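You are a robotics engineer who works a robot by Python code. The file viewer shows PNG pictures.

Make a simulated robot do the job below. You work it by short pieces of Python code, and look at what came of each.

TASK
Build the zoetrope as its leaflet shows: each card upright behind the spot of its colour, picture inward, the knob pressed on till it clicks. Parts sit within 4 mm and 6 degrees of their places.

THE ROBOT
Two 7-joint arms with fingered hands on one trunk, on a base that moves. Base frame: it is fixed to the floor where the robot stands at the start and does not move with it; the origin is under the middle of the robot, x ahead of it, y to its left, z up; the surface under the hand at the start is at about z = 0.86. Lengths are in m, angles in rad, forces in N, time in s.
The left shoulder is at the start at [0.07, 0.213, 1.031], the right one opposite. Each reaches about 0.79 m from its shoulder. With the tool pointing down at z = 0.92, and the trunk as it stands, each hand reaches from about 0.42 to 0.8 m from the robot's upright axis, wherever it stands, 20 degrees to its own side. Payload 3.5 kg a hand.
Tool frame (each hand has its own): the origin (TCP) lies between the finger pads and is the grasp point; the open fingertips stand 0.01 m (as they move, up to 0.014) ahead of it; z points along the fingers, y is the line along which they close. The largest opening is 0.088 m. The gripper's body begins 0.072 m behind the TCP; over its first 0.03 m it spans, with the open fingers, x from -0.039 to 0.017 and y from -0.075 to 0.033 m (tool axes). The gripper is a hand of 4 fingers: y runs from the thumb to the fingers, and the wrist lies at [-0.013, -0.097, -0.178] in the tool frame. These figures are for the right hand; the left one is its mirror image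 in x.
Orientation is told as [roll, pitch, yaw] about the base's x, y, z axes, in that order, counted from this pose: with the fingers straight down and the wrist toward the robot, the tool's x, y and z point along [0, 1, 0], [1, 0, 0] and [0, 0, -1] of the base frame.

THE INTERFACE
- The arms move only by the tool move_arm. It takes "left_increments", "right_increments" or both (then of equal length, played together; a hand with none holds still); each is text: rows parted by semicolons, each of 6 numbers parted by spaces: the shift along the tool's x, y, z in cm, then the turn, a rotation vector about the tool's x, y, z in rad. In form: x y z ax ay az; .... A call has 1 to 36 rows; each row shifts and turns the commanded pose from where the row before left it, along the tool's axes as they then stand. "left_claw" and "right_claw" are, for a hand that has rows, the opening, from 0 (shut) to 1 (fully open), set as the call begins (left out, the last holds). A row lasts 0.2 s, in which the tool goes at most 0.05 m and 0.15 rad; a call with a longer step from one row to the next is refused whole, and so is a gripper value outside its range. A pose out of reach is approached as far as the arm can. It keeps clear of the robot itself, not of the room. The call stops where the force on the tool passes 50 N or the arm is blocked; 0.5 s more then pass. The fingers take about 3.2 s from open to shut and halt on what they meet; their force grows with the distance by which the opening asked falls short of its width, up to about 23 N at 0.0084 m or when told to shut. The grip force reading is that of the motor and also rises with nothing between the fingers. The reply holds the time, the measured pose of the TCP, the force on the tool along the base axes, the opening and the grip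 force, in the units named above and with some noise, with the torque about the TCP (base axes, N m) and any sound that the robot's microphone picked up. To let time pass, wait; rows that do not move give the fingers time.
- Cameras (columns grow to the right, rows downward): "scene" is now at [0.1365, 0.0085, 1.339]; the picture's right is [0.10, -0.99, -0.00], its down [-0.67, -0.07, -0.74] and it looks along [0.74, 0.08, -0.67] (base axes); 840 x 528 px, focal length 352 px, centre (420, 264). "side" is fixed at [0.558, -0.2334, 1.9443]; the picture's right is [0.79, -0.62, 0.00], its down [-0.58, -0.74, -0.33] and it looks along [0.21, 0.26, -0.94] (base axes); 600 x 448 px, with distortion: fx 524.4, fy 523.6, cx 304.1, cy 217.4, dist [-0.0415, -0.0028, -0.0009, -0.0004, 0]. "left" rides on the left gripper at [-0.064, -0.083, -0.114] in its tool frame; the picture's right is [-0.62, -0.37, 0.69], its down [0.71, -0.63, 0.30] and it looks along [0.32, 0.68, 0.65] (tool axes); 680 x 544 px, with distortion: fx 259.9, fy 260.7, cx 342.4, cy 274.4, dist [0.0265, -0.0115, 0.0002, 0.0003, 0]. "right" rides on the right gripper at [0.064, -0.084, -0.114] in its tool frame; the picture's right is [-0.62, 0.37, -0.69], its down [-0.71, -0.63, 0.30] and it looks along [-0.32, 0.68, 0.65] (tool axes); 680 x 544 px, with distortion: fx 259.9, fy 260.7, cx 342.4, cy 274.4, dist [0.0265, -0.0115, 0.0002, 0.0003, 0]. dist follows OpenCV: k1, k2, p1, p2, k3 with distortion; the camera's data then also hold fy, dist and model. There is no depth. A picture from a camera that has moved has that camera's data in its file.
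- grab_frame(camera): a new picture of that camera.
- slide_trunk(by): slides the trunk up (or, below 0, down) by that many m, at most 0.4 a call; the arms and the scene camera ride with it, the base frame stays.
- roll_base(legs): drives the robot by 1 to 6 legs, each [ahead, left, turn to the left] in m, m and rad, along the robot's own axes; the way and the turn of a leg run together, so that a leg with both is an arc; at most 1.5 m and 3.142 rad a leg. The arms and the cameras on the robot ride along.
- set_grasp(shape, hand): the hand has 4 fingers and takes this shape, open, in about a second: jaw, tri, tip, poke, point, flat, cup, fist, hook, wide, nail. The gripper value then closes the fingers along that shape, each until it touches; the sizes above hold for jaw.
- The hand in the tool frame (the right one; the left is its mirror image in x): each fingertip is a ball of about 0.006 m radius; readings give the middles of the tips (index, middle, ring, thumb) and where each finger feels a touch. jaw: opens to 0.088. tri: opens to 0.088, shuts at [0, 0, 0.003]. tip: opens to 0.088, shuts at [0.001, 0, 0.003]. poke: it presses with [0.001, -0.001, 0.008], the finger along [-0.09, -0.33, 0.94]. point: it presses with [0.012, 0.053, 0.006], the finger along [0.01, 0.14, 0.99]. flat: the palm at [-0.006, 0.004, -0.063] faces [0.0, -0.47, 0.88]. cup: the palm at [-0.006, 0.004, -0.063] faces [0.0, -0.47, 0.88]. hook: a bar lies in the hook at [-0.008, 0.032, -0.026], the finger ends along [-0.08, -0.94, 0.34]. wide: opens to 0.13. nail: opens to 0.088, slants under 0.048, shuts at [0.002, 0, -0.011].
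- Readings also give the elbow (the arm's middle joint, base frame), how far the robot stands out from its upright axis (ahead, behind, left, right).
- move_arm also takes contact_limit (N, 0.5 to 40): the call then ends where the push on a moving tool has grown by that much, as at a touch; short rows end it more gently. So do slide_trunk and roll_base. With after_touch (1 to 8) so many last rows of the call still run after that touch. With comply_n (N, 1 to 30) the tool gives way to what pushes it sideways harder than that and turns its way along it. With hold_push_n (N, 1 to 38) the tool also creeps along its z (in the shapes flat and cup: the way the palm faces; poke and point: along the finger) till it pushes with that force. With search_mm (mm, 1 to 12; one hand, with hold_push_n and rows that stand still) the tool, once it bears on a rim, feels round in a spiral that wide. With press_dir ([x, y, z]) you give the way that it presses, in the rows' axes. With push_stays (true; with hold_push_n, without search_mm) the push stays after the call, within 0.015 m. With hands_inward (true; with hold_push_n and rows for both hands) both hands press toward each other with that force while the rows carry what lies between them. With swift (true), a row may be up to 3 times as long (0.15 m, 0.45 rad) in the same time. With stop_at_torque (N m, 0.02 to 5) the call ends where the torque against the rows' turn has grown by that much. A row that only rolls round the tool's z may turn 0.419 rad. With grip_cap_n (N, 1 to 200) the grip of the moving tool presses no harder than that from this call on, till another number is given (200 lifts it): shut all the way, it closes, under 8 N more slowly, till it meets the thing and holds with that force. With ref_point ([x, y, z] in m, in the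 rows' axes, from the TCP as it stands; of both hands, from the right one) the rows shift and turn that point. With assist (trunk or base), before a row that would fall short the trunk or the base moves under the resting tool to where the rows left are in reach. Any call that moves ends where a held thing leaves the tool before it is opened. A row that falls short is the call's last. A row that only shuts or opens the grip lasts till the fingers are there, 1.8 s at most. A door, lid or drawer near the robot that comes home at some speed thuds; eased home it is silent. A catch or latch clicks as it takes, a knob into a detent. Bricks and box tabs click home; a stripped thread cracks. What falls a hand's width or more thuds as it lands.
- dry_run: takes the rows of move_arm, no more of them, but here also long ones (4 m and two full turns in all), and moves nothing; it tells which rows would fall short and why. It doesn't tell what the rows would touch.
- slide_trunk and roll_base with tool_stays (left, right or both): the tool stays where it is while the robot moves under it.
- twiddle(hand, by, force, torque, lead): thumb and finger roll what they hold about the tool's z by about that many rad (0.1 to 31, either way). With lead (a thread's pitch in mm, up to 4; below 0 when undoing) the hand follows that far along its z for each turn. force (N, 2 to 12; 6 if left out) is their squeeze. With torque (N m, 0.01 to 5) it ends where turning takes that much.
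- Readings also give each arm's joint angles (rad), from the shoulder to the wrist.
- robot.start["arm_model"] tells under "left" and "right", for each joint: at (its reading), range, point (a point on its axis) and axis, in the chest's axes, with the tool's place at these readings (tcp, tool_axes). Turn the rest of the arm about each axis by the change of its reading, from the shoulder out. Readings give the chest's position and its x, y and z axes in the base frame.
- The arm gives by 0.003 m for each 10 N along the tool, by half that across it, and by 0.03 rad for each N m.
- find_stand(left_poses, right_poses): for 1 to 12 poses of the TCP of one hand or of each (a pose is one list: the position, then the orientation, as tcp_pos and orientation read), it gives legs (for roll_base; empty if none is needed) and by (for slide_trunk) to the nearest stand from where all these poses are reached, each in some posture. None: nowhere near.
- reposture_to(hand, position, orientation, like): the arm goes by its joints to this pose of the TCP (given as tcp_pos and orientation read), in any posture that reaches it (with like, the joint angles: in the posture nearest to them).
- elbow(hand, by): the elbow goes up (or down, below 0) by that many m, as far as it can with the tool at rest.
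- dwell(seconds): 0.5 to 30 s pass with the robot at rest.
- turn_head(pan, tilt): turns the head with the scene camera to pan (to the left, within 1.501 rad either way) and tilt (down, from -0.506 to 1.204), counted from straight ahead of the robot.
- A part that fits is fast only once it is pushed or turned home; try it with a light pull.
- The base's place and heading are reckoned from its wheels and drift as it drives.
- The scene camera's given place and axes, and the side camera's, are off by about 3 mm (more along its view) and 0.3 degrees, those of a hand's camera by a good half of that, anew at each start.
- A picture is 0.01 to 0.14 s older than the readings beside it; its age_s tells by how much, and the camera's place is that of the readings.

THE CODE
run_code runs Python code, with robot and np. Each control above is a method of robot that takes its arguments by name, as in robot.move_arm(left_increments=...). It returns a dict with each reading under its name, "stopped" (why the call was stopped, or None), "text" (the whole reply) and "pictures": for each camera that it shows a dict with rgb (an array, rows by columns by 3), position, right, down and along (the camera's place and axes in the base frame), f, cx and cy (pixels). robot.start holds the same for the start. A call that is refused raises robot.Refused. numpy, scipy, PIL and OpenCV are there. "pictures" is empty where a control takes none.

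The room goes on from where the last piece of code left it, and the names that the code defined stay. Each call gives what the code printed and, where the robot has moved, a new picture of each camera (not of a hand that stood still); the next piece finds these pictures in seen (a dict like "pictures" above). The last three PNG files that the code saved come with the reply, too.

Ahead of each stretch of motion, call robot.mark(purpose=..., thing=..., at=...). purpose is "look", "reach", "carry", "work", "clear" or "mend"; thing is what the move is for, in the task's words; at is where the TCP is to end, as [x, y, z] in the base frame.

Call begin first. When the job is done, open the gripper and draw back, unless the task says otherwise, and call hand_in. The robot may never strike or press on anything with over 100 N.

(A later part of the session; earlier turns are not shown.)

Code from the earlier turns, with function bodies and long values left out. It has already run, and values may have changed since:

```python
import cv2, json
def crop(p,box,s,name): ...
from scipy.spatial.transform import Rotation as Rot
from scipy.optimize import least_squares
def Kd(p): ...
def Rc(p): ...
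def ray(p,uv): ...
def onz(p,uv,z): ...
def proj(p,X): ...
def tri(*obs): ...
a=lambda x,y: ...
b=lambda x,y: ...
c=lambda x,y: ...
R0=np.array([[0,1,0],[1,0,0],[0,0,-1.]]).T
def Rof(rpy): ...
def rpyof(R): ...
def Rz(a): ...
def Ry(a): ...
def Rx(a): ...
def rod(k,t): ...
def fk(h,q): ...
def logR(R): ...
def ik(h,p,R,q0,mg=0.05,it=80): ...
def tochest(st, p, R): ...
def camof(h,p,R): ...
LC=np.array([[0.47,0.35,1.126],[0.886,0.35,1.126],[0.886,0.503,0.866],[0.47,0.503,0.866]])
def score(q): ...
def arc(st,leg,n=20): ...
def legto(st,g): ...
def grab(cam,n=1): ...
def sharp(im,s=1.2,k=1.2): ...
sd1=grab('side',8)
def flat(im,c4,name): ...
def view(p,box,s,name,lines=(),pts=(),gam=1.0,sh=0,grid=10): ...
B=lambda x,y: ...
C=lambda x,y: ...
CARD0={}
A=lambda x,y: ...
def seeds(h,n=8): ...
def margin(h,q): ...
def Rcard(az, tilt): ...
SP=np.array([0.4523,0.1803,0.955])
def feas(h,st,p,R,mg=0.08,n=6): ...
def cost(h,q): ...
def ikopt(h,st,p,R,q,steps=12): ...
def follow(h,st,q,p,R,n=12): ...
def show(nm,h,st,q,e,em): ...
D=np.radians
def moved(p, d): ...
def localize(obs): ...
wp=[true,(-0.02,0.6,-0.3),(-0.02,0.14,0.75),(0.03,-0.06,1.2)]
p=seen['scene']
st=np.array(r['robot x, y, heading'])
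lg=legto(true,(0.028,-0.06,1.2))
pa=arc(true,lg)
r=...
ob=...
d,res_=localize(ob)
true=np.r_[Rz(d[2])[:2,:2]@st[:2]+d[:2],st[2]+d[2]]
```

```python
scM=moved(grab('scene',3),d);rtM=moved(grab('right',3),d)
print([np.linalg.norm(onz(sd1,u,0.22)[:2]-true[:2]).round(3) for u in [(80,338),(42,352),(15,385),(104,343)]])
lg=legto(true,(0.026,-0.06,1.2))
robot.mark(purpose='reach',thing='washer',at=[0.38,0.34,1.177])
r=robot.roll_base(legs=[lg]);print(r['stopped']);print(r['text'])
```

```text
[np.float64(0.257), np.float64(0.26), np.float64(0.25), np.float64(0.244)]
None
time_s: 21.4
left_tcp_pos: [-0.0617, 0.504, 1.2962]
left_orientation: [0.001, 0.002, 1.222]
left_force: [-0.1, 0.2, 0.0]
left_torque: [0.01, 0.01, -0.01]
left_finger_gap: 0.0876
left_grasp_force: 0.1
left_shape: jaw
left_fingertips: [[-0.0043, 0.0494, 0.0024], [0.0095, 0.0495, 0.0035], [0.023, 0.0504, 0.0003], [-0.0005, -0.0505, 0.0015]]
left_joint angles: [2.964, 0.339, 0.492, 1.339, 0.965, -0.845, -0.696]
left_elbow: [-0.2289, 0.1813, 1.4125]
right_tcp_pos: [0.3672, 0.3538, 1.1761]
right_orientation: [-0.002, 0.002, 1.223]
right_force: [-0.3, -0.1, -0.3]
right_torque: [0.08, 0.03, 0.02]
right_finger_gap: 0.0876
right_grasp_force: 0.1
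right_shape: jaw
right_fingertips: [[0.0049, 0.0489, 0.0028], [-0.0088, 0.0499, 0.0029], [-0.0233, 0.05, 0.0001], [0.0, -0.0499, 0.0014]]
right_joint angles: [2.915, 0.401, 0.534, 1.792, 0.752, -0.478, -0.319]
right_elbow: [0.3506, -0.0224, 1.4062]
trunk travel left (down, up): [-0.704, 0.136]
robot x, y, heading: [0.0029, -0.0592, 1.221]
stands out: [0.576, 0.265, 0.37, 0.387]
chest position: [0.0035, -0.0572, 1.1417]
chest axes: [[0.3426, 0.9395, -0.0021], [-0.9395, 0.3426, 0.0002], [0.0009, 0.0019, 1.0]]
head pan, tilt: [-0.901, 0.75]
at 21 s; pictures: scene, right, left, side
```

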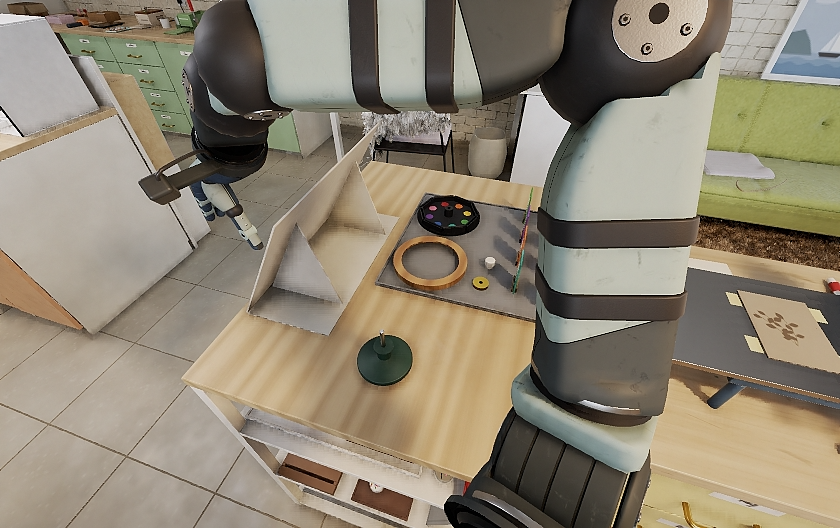

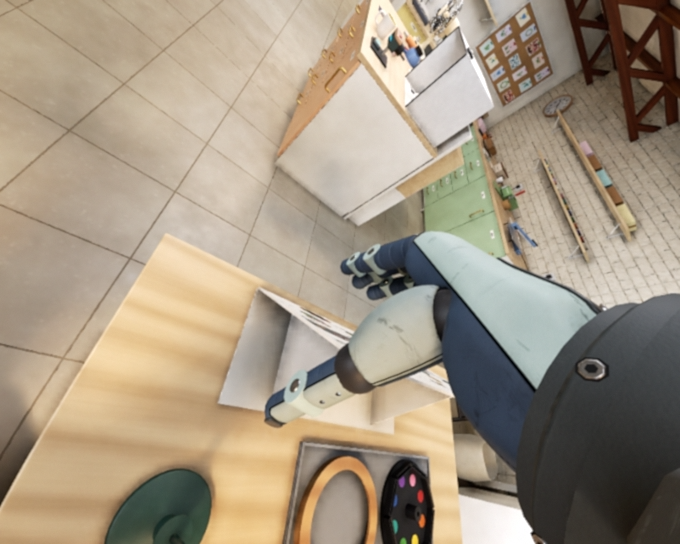

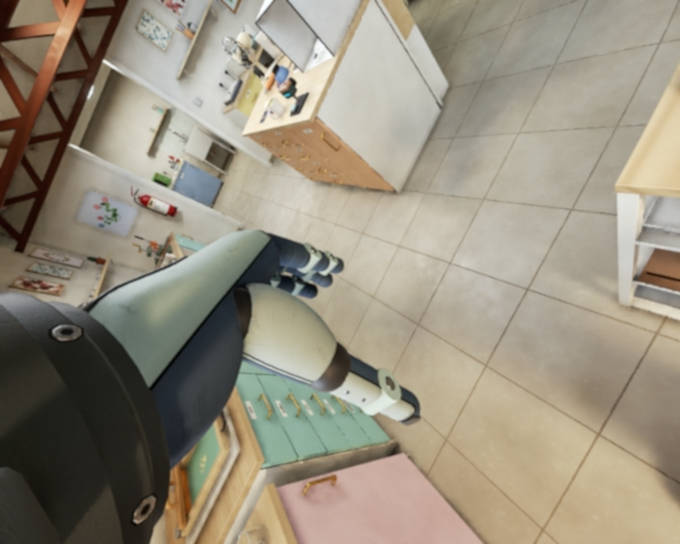

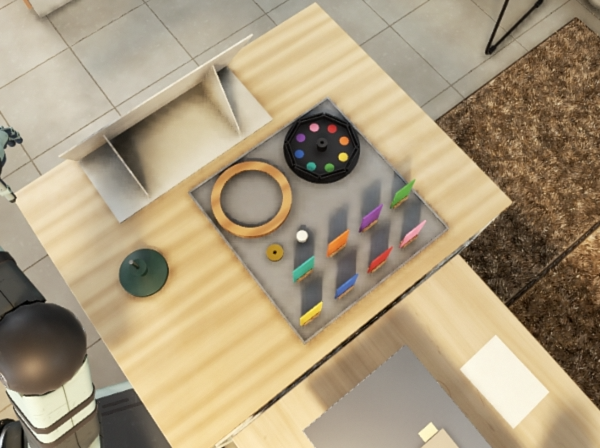

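```python
p=grab('scene',3);scW=p;rtW=grab('right',3)
print(seen['side']['position'],seen['side']['right']);print(robot.grab_frame(camera='right').keys())
ob=[(p,SP,(382,331.5)),(p,[0.6959,0.0436,0.8754],(480.5,282)),(p,[0.4696,0.3075,0.864],(329,336)),(p,[0.6291,0.2717,0.8711],(375,283)),(p,[0.7606,0.0347,0.8901],(490.5,259.5)),(p,[0.9275,0.176,0.9],(449,209))]
dW,res_=localize(ob);st=np.array(r['robot x, y, heading']);true=np.r_[Rz(dW[2])[:2,:2]@st[:2]+dW[:2],st[2]+dW[2]];print(dW,res_,true)
def toO(X): return (np.array(X,float)-[dW[0],dW[1],0])@Rz(dW[2])
view(moved(p,dW),(300,170,560,400),5,'a.png',pts=[o[1] for o in ob]+list(CARD0.values()),grid=20)
from scipy.interpolate import CubicSpline
from scipy.spatial.transform import Slerp
LAST={'r':r}
def pose(h='right',r=None):
    r=r or LAST['r'];return np.array(r[h+'_tcp_pos'],float),Rof(r[h+'_orientation'])
def rows_of(poses,start):
    p0,Ra=start;out=[]
    for p,R in poses:
        out.append(np.r_[100*Ra.T@(p-p0),Rot.from_matrix(Ra.T@R).as_rotvec()]);p0,Ra=p,R
    return '; '.join(' '.join('%.5f'%v for v in o) for o in out)
def path(start,wps,v=0.04,w=0.13,blend=0.05,ease=True):
    # polyline through wps [(p,R)], corners rounded, eased in and out
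    P=[start[0]]+[np.array(a[0],float) for a in wps];Rs=[start[1]]
    for a in wps: Rs.append(Rs[-1] if a[1] is None else a[1])
    L=np.array([max(np.linalg.norm(P[i+1]-P[i]),1e-6) for i in range(len(P)-1)])
    sl=Slerp(np.arange(len(P)),Rot.from_matrix(np.array(Rs)))
    U=np.c_[np.array(P),np.arange(len(P))];pts=[U[0]]
    bl=np.broadcast_to(blend,(max(len(P)-2,1),))
    for i in range(1,len(P)-1):
        a_=U[i]+(U[i-1]-U[i])*min(0.5,bl[i-1]/L[i-1]);b_=U[i]+(U[i+1]-U[i])*min(0.5,bl[i-1]/L[i])
        pts+=list(np.linspace(pts[-1],a_,30)[1:])+[(1-t)**2*a_+2*t*(1-t)*U[i]+t*t*b_ for t in np.linspace(0,1,30)[1:]]
    pts+=list(np.linspace(pts[-1],U[-1],30)[1:]);pts=np.array(pts)
    Q=sl(np.clip(pts[:,3],0,len(P)-1));dt=np.maximum(np.linalg.norm(np.diff(pts[:,:3],axis=0),axis=1)/v,(Q[:-1].inv()*Q[1:]).magnitude()/w)+1e-9
    T=np.r_[0,np.cumsum(dt)];n=max(1,int(np.ceil(T[-1])))
    wts=np.ones(n)
    if ease and n>=2:
        while True:
            wts=np.array([min(1,(k+1)/2.2,(n-k)/2.6) for k in range(n)])
            if wts.sum()>=T[-1]:break
            n+=1
    ts=np.cumsum(wts)/wts.sum()*T[-1];X=np.array([np.interp(ts,T,pts[:,k]) for k in range(4)]).T
    return [(x[:3],sl(min(x[3],len(P)-1)).as_matrix()) for x in X]
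def brief(r,h='right'):
    print('stop:',r['stopped'],'| t',r['time_s'],'pos',r[h+'_tcp_pos'],'ori',r[h+'_orientation'],'F',r[h+'_force'],'gap',r[h+'_finger_gap'],'grip',r[h+'_grasp_force'],'q',r[h+'_joint angles'])
    known=('time_s','left_','trunk travel','robot x','stands','chest','head pan')+tuple('right_'+k for k in ('tcp_pos','orientation','force:','torque:','finger_gap','grasp_force','shape','fingertips','joint','elbow'))
    for l in r['text'].split('\n'):
        if l and not l.startswith(known): print('   ',l)
def dry(wps,h='right',start=None,**k):
    s=start or pose(h);ps=path(s,wps,**k)
    if len(ps)>36: ps=[ps[i] for i in np.unique(np.linspace(0,len(ps)-1,36).round().astype(int))]
    return robot.dry_run(**{h+'_increments':rows_of(ps,s)})
def go(wps,h='right',claw=None,v=0.04,w=0.13,blend=0.05,ease=True,start=None,**kw):
    s=start or pose(h);ps=path(s,wps,v,w,blend,ease);assert len(ps)<=36,len(ps)
    if claw is not None: kw[h+'_claw']=float(claw)
    r=robot.move_arm(**{h+'_increments':rows_of(ps,s)},**kw);LAST['r']=r;brief(r,h)
    p,R=pose(h);print('    rows',len(ps),'err mm',((p-ps[-1][0])*1e3).round(1),'deg',np.degrees(logR(R@ps[-1][1].T)).round(2));return r
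WA=toO([0.6959,0.0436,0.8754]);SPo=toO(SP);print(WA,SPo)
wps=[([0.46,0.17,1.16],Rcard(D(20),0)),(WA+[0,0,0.08],Rcard(D(-25),0))]
print(dry(wps))
```

```text
[ 0.558  -0.2334  1.9443] [ 0.7885 -0.6151  0.    ]
dict_keys(['stopped', 'text', 'taken', 'pictures'])
[ 0.028  -0.0013 -0.0215] [-0.2 -0.   0.4  0.4 -0.4  0.5  0.7 -0.5 -0.3  0.3 -0.3 -1.3] [ 0.0296 -0.0606  1.1995]
[0.6668 0.0593 0.8754] [0.4203 0.1907 0.955 ]
{'stopped': None, 'text': 'right hand would fall short: row 6, 7, 8 (row 6: joint 1, 5 at its end (1 is at the shoulder); short by 0.031 m and 0.122 rad; another posture of the arm reaches the last pose; with assist the robot looks for a place from which the rows are in reach)\nright fingertips at the last pose, as now bent (base frame): [[0.711, 0.041, 0.954], [0.706, 0.028, 0.953], [0.7, 0.016, 0.956], [0.619, 0.079, 0.955]]', 'right hand would fall short': 'row 6, 7, 8 (row 6: joint 1, 5 at its end (1 is at the shoulder); short by 0.031 m and 0.122 rad; another posture of the arm reaches the last pose; with assist the robot looks for a place from which the rows are in reach)', 'right fingertips at the last pose, as now bent (base frame)': [[0.711, 0.041, 0.954], [0.706, 0.028, 0.953], [0.7, 0.016, 0.956], [0.619, 0.079, 0.955]], 'pictures': {}}
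at 21 s; pictures: scene, side, a.png
```

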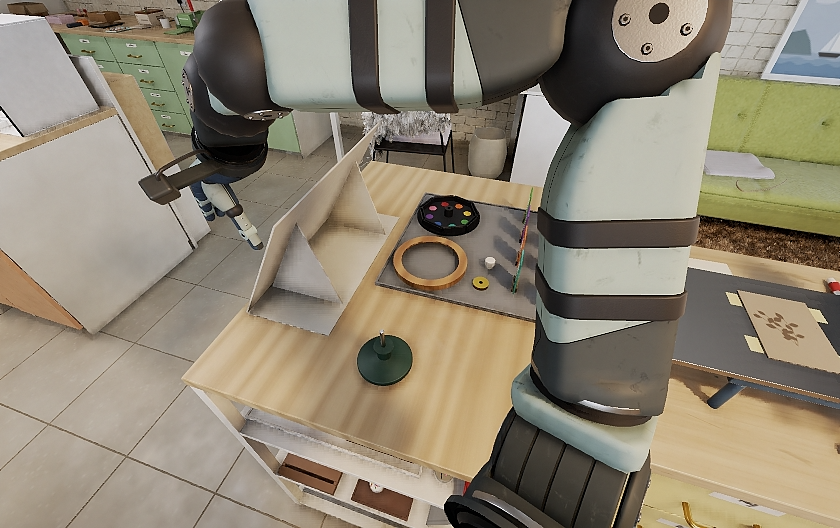

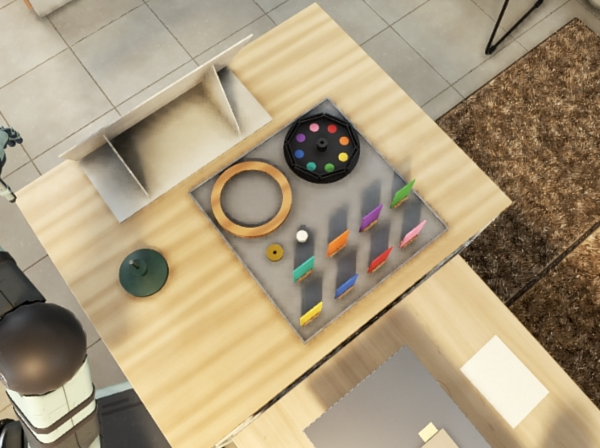

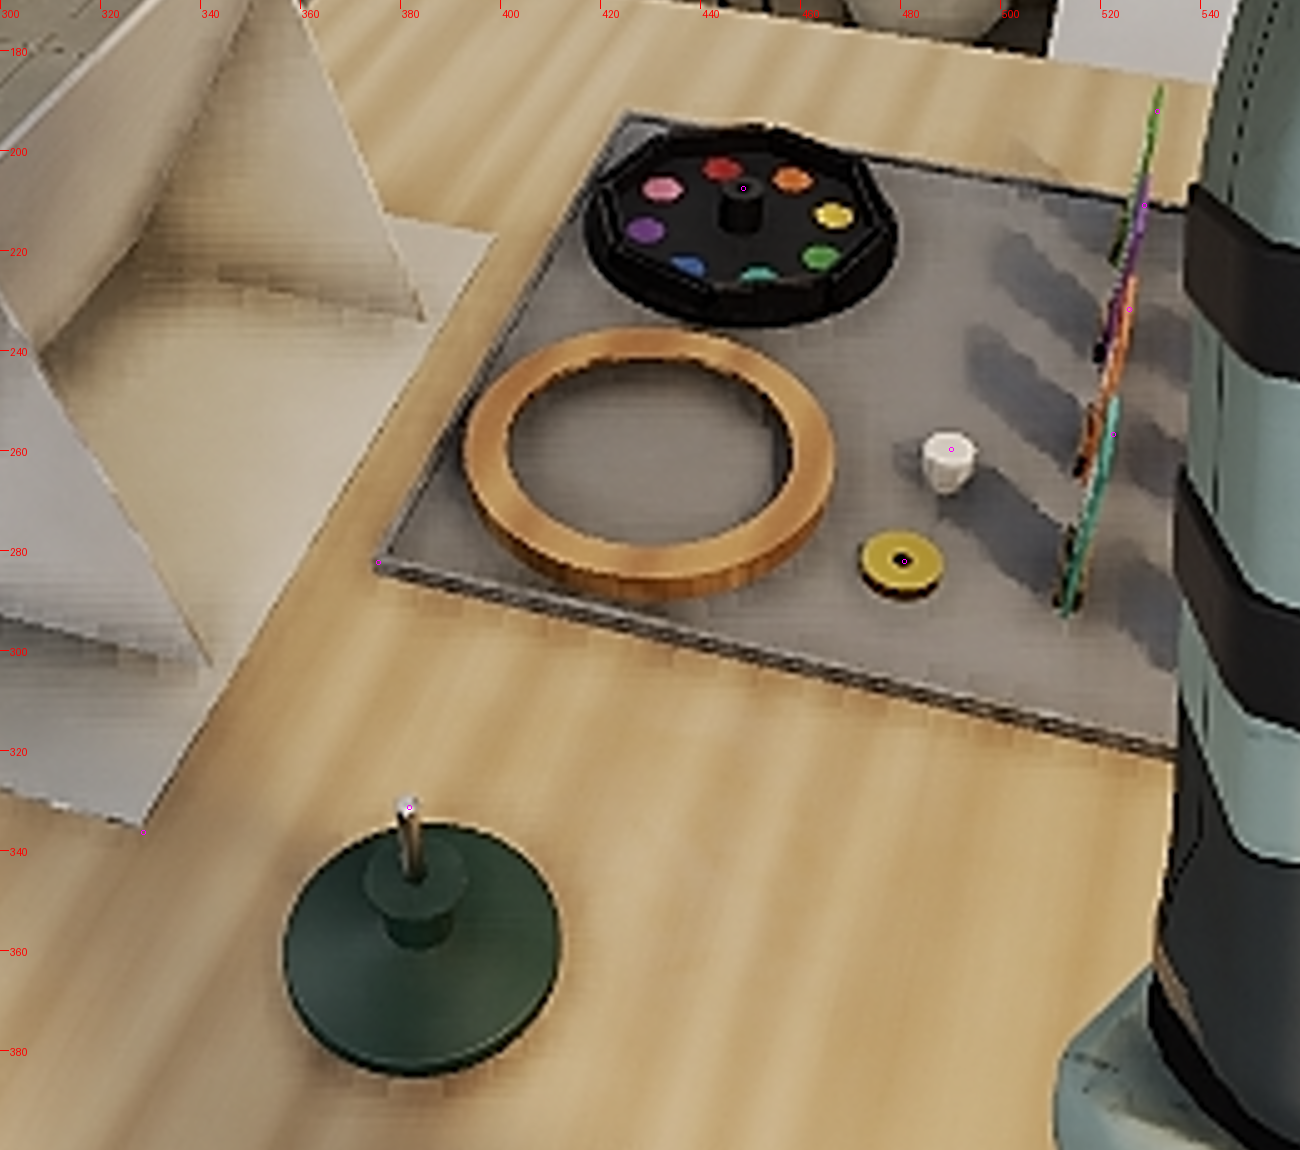

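```python
def dr(wps,**k): return dry(wps,**k)['text'].split('\n')[0]
w1=[([0.42,0.24,1.11],Rcard(D(50),0)),([0.53,0.15,1.04],Rcard(D(20),0)),(WA+[0,0,0.06],Rcard(D(0),0))]
print(dr(w1))
HUB=toO([0.9275,0.176,0.9])
for az in (-45,-30,-15):
    print(az,dr(w1+[(SPo+[0,0,0.03],Rcard(D(az),0)),(SPo-[0,0,0.045],None)],blend=0.001))
for th in (10,15,20):
  for az in (0,15):
    print('hub',th,az,dr(w1+[(HUB+[0,0,0.06],Rz(D(az))@Ry(-D(th))@R0),(HUB-[0,0,0.008],None)],blend=0.001))
```

```text
right hand would fall short: row 7, 8, 9 (row 7: joint 1, 5 at its end (1 is at the shoulder); short by 0.035 m and 0.105 rad; another posture of the arm reaches the last pose; with assist the robot looks for a place from which the rows are in reach)
-45 right hand would fall short: row 7, 8, 9 (row 7: joint 1, 5 at its end (1 is at the shoulder); short by 0.035 m and 0.105 rad; another posture of the arm reaches the last pose; with assist the robot looks for a place from which the rows are in reach)
-30 right hand would fall short: row 7, 8, 9 (row 7: joint 1, 5 at its end (1 is at the shoulder); short by 0.035 m and 0.105 rad; another posture of the arm reaches the last pose; with assist the robot looks for a place from which the rows are in reach)
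-15 right hand would fall short: row 7, 8, 9 (row 7: joint 1, 5 at its end (1 is at the shoulder); short by 0.035 m and 0.105 rad; another posture of the arm reaches the last pose; with assist the robot looks for a place from which the rows are in reach)
hub 10 0 right hand would fall short: row 7, 8, 9, 11 (row 7: joint 1, 5 at its end (1 is at the shoulder); short by 0.029 m and 0.087 rad; no clear posture reaches the last pose from here; it does with the base 0.1 m ahead and 0.0 to the left; with assist the robot looks for a place from which the rows are in reach)
hub 10 15 right hand would fall short: row 7, 8, 9, 11 (row 7: joint 1, 5 at its end (1 is at the shoulder); short by 0.029 m and 0.087 rad; the last pose is in reach with the trunk moved by -0.05 m; with assist the robot looks for a place from which the rows are in reach)
hub 15 0 right hand would fall short: row 7, 8, 9, 11 (row 7: joint 1, 5 at its end (1 is at the shoulder); short by 0.029 m and 0.087 rad; another posture of the arm reaches the last pose; with assist the robot looks for a place from which the rows are in reach)
hub 15 15 right hand would fall short: row 7, 8, 9, 11 (row 7: joint 1, 5 at its end (1 is at the shoulder); short by 0.029 m and 0.087 rad; another posture of the arm reaches the last pose; with assist the robot looks for a place from which the rows are in reach)
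hub 20 0 right hand would fall short: row 7, 8, 9, 11 (row 7: joint 1, 5 at its end (1 is at the shoulder); short by 0.029 m and 0.087 rad; another posture of the arm reaches the last pose; with assist the robot looks for a place from which the rows are in reach)
hub 20 15 right hand would fall short: row 7, 8, 9, 11 (row 7: joint 1, 5 at its end (1 is at the shoulder); short by 0.029 m and 0.087 rad; another posture of the arm reaches the last pose; with assist the robot looks for a place from which the rows are in reach)
at 21 s; pictures: scene, side
```

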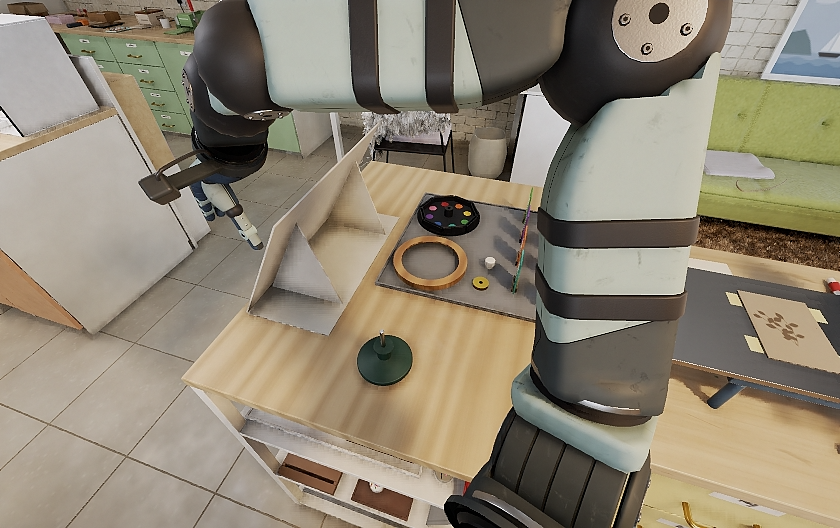

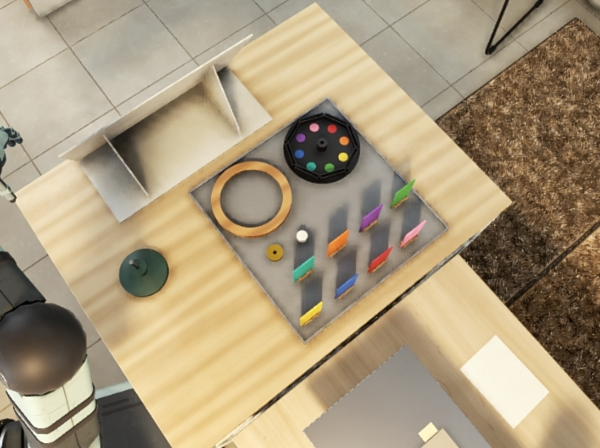

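```python
for a1,a2,z1 in ((0,-30,1.12),(-20,-30,1.12),(20,-30,1.10),(-30,-45,1.12),(60,60,1.10),(70,40,1.08)):
    w1=[([0.44,0.25,z1],Rcard(D(a1),0)),([0.56,0.17,1.03],Rcard(D(a2),0)),(WA+[0,0,0.06],Rcard(D(-10),0))]
    print(a1,a2,dr(w1)[:170])
```

```text
0 -30 every row is in reach
-20 -30 every row is in reach
20 -30 every row is in reach
-30 -45 every row is in reach
60 60 right hand would fall short: row 8, 9, 10, 11, 12, 13 (row 8: joint 1, 5 at its end (1 is at the shoulder); short by 0.038 m and 0.0 rad; another posture of the arm reach
70 40 right hand would fall short: row 8, 9, 10, 11, 12 (row 8: joint 1, 5 at its end (1 is at the shoulder); short by 0.013 m and 0.035 rad; another posture of the arm reaches
at 21 s; pictures: scene, side
```

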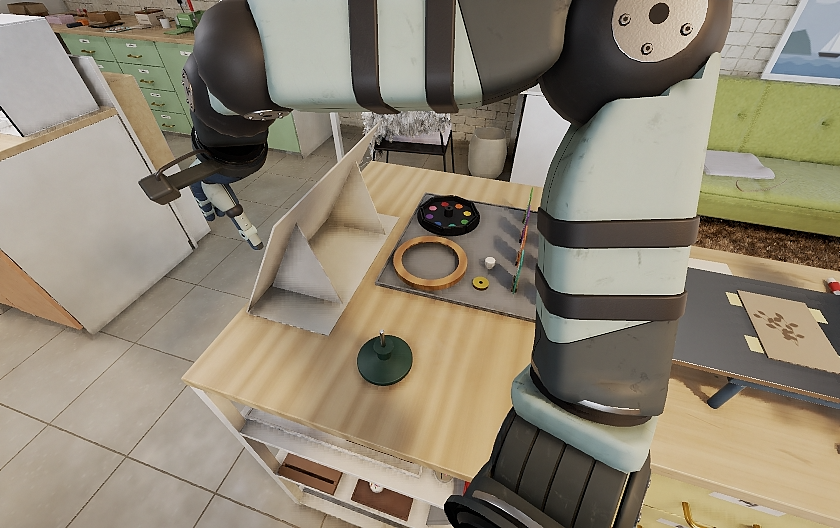

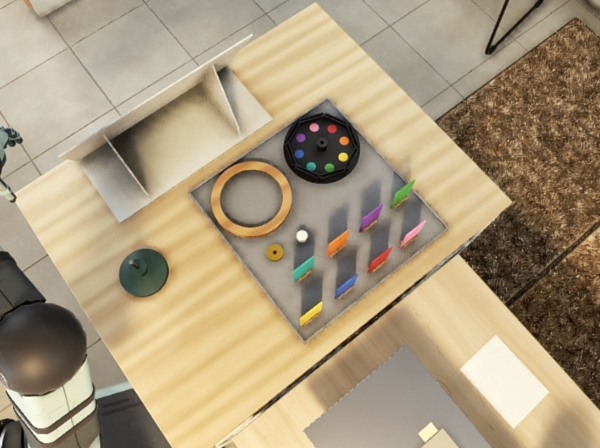

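```python
HP=np.array([[x,y,z] for x in (-0.039,0.02) for y in (-0.057,0,0.062) for z in (0.012,-0.05,-0.109)]+[[0.064+a_,-0.084+b_,-0.114+c_] for a_,b_,c_ in 0.025*np.vstack([np.eye(3),-np.eye(3)])]+[[-0.013+a_,-0.097+b_,-0.178+c_] for a_,b_,c_ in 0.055*np.vstack([np.eye(3),-np.eye(3)])])
LEAF=toO(np.array([LC[0]*(1-u)*(1-v)+LC[1]*u*(1-v)+LC[2]*u*v+LC[3]*(1-u)*v for u in np.linspace(0,1,40) for v in np.linspace(0,1,20)]+[[x,0.312+0.07*t,0.865+0.205*t] for x in (0.55,0.805) for t in np.linspace(0,1,20)]))
from scipy.spatial import cKDTree
LT=cKDTree(LEAF)
def leafclear(wps,**k): return min(LT.query(p+HP@R.T)[0].min() for p,R in path(pose(),wps,0.01,0.05,**k))
wa=[([0.44,0.23,1.14],Rcard(D(0),0)),([0.53,0.175,1.06],Rcard(D(-25),0))];wb=[(WA+[0,0,0.075],Rcard(D(-10),0))]
print(dr(wa+wb),leafclear(wa+wb))
if dr(wa+wb).startswith('every') and leafclear(wa+wb)>0.025:
    robot.mark(purpose='reach',thing='washer',at=WA.tolist())
    r=robot.set_grasp(shape='tri',hand='right');LAST['r']=r;print(r['right_fingertips'])
    go(wa,claw=0.62);V1=grab('right',5);V1['pose']=pose()
    go(wb);V2=grab('right',5);V2['pose']=pose();print(LAST['r']['right_fingertips'])
    view(V1,(0,0,680,544),2,'a.png',grid=50)
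```

```text
every row is in reach 0.0233182400031616
at 21 s; pictures: scene, side
```

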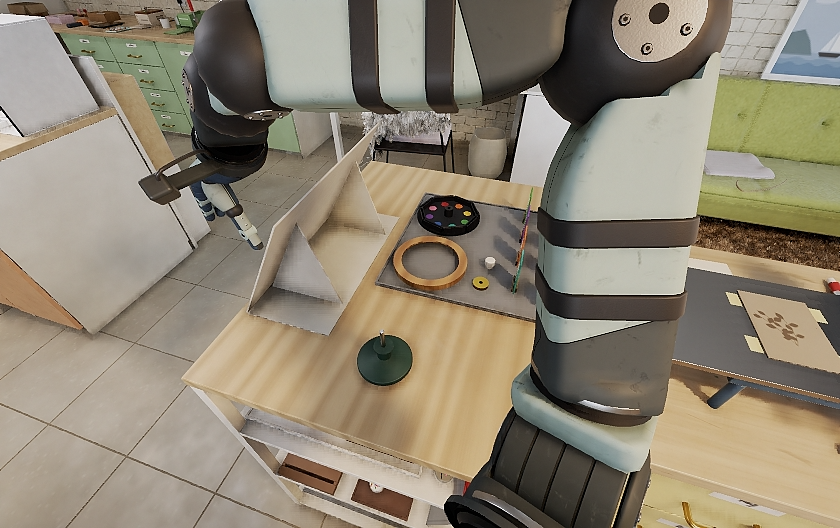

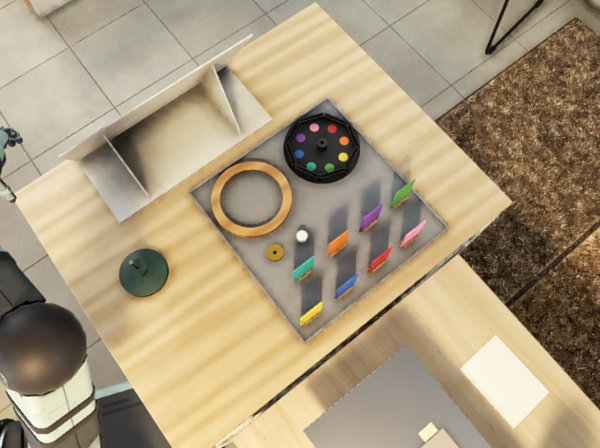

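```python
ok=False
for x1,y1,z1,a1 in ((0.425,0.235,1.145,-10),(0.42,0.24,1.14,-10),(0.43,0.24,1.155,-15),(0.415,0.24,1.13,-15)):
    wa=[([x1,y1,z1],Rcard(D(a1),0)),([0.53,0.175,1.06],Rcard(D(-25),0))]
    t_=dr(wa+wb);cl=leafclear(wa+wb);print(t_[:100],cl)
    if t_.startswith('every') and cl>0.025: ok=True;break
if ok:
    robot.mark(purpose='reach',thing='washer',at=WA.tolist())
    r=robot.set_grasp(shape='tri',hand='right');LAST['r']=r;print(r['right_fingertips'])
    go(wa,claw=0.62);V1=grab('right',5);V1['pose']=pose()
    go(wb);V2=grab('right',5);V2['pose']=pose();print(LAST['r']['right_fingertips'])
    view(V1,(0,0,680,544),2,'a.png',grid=50)
```

```text
every row is in reach 0.025552619300020556
[[0.007, 0.0492, 0.0021], [-0.0067, 0.0504, 0.0027], [-0.0217, -0.0052, -0.0425], [0.0, -0.0499, 0.0014]]
stop: None | t 26.6 pos [0.5286, 0.1744, 1.0592] ori [-0.001, 0.007, -0.441] F [0.4, -0.2, 0.8] gap 0.0559 grip 0.1 q [2.806, 0.351, 0.145, 1.986, 1.232, -0.456, 0.874]
    right joints allow a turn about the tool's z of: [2.618, -0.524]
    rows 16 err mm [-1.4 -0.6 -0.8] deg [ 0.12  0.39 -0.27]
stop: None | t 29.1 pos [0.6664, 0.0591, 0.9515] ori [0.004, -0.004, -0.172] F [-0.5, 0.3, -0.9] gap 0.0561 grip 0.1 q [2.908, 0.689, -0.506, 1.993, 0.747, 0.112, 0.358]
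    right joints allow a turn about the tool's z of: [3.665, -4.363]
    rows 7 err mm [-0.4 -0.2  1.1] deg [ 0.19 -0.27  0.15]
[[0.0068, 0.0318, 0.0042], [-0.0069, 0.0334, 0.0033], [-0.0211, -0.0066, -0.0461], [-0.0006, -0.0346, 0.0034]]
at 29 s; pictures: scene, right, side, a.png
```

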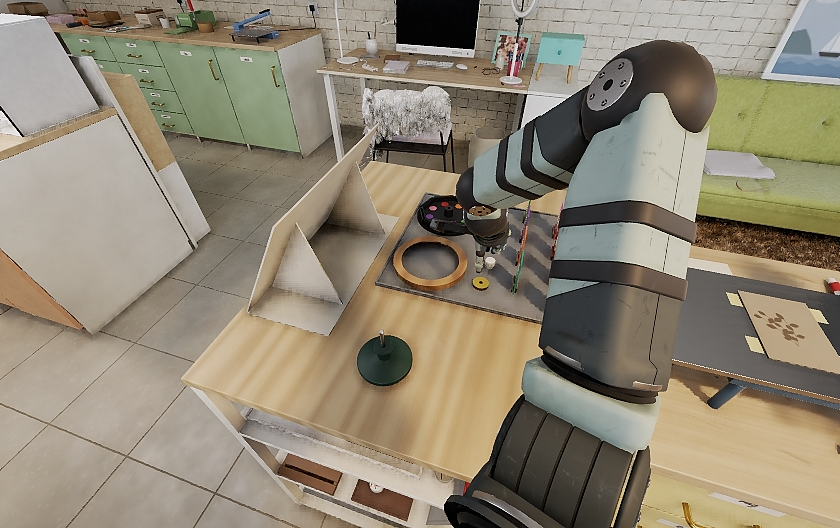

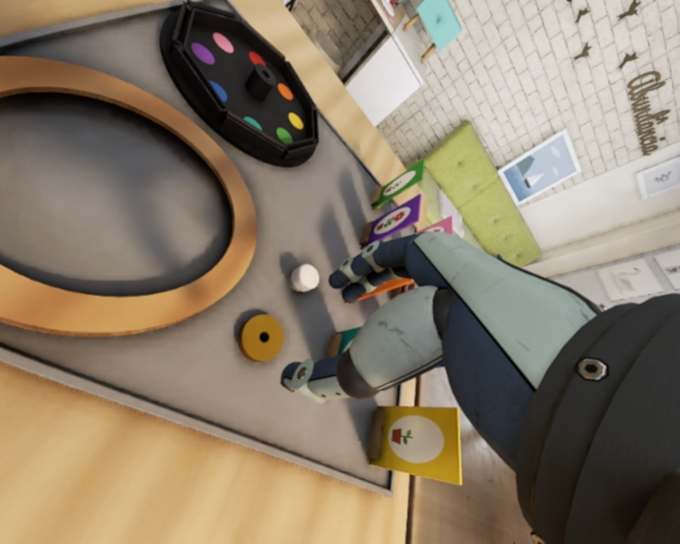

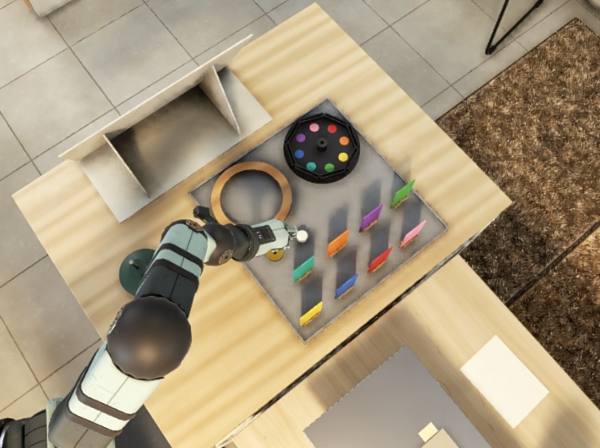

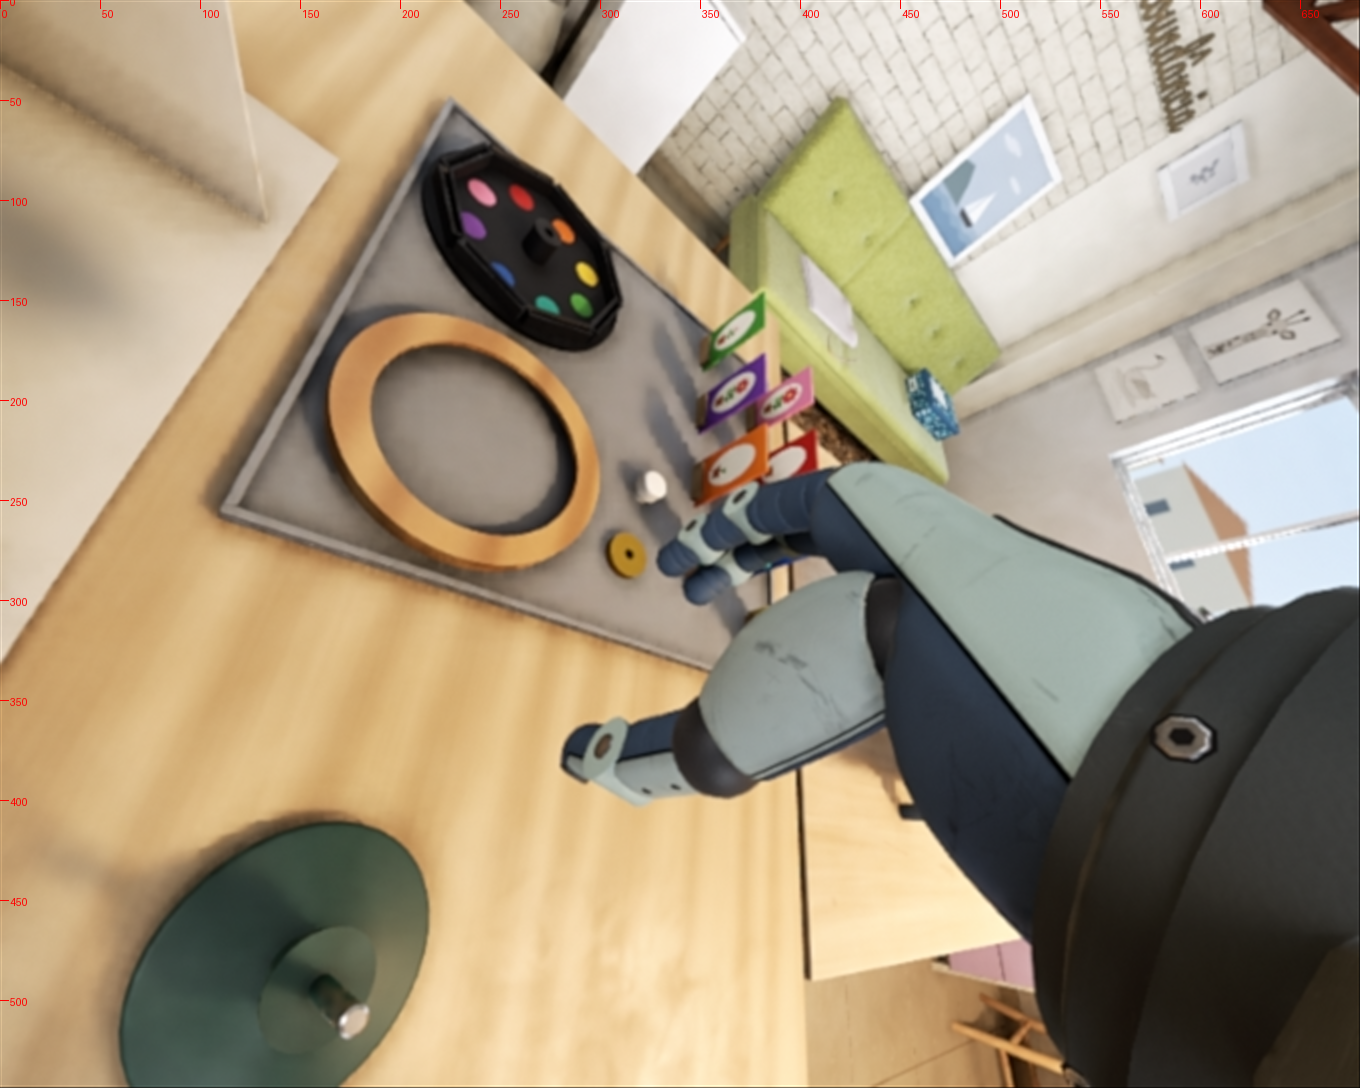

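```python
from scipy.ndimage import map_coordinates
def circ(c,r,n=48,a0=0,a1=2*np.pi,R=np.eye(3)):
    t=np.linspace(a0,a1,n);return np.array(c,float)+r*np.c_[np.cos(t),np.sin(t),0*t]@R.T
def samp(p,uv):
    im=p['f32'] if 'f32' in p else p['rgb'].astype(np.float32)
    return cv2.remap(im,uv[...,0].astype(np.float32),uv[...,1].astype(np.float32),cv2.INTER_CUBIC,borderMode=cv2.BORDER_REPLICATE)
def edges(p,X,rng_=3,feat=None,thr=4):
    uv=proj(p,X);t=np.gradient(uv,axis=0);t/=np.linalg.norm(t,axis=1)[:,None]+1e-9;n=np.c_[t[:,1],-t[:,0]]
    s=np.arange(-rng_-0.5,rng_+0.51,0.25);I=samp(p,uv[:,None]+s[None,:,None]*n[:,None])
    if feat is not None: I=feat(I)[...,None]
    g=np.linalg.norm(I[:,4:]-I[:,:-4],axis=2);sm=s[2:-2];k=g.argmax(1);off=[]
    for i,kk in enumerate(k):
        a_=max(0,kk-5);b_=min(len(sm),kk+6);w_=np.maximum(g[i,a_:b_]-0.6*g[i,kk],0)+1e-9;off.append((w_*sm[a_:b_]).sum()/w_.sum())
    H_,W_=p['rgb'].shape[:2]
    ok=(g.max(1)>thr)&(k>0)&(k<len(sm)-1)&(uv[:,0]>3)&(uv[:,1]>3)&(uv[:,0]<W_-4)&(uv[:,1]<H_-4)
    return uv+np.array(off)[:,None]*n,n,ok
def efit(model,x0,rngs=(6,3,2),prior=None,verbose=True):
    x=np.array(x0,float)
    for rg in rngs:
        E=[edges(m[0],m[1],rg,*m[2:]) for m in model(x)]
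        def f(x):
            o=[((proj(m[0],m[1])-e)*n).sum(1)[ok] for m,(e,n,ok) in zip(model(x),E)]
            if prior is not None:o.append(prior(x))
            return np.concatenate(o)
        s=least_squares(f,x,loss='cauchy',f_scale=max(0.3,rg/5),x_scale=0.001);x=s.x
    if verbose: print('fit',x,'med res %.2f px, n %d'%(np.median(np.abs(s.fun)),len(s.fun)))
    return x
yel=lambda I:(I[...,0]+I[...,1])/2-I[...,2]
print(tri((V1,(314.5,277)),(V2,(264,337.5))),onz(V2,(264,337.5),0.875),onz(V1,(176.5,510.5),0.955))
xw=efit(lambda x:[(V,circ(x[:3],x[3])) for V in (V1,V2)]+[(V2,circ(x[:3],x[4],20))],np.r_[onz(V2,(264,337.5),0.875),0.018,0.004],rngs=(3,2,2))
xs=efit(lambda x:[(V,circ([x[0],x[1],x[2]],x[3])) for V in (V1,rtW)],[SPo[0],SPo[1],0.867,0.05])
xc=efit(lambda x:[(V1,circ([xs[0],xs[1],x[0]],x[1]),None,1)],[0.908,0.017])
xt=efit(lambda x:[(V1,circ([x[0],x[1],0.955],x[2],20))],np.r_[onz(V1,(176.5,510.5),0.955)[:2],0.004],rngs=(3,2))
view(V2,(220,240,380,410),7,'a.png',lines=[circ(xw[:3],xw[3]),circ(xw[:3],xw[4])])
view(V1,(50,400,230,544),7,'b.png',gam=0.7,lines=[circ(xs[:3],xs[3]),circ([xs[0],xs[1],xc[0]],xc[1]),circ([xs[0],xs[1],0.955],0.004),circ([xs[0],xs[1],xc[0]],0.004)])
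view(V2,(150,0,330,175),7,'c.png',gam=0.55)
```

```text
(array([0.6674, 0.0619, 0.8766]), [[-0.1, -0.3], [0.1, 0.6]]) [0.6684 0.0615 0.875 ] [0.4242 0.1927 0.955 ]
fit [0.6686 0.0621 0.8753 0.0177 0.0039] med res 0.20 px, n 116
fit [0.4228 0.1913 0.8657 0.0526] med res 0.20 px, n 63
fit [0.9075 0.0182] med res 0.29 px, n 46
fit [0.4243 0.1927 0.0039] med res 0.13 px, n 18
at 29 s; pictures: a.png, b.png, c.png
```

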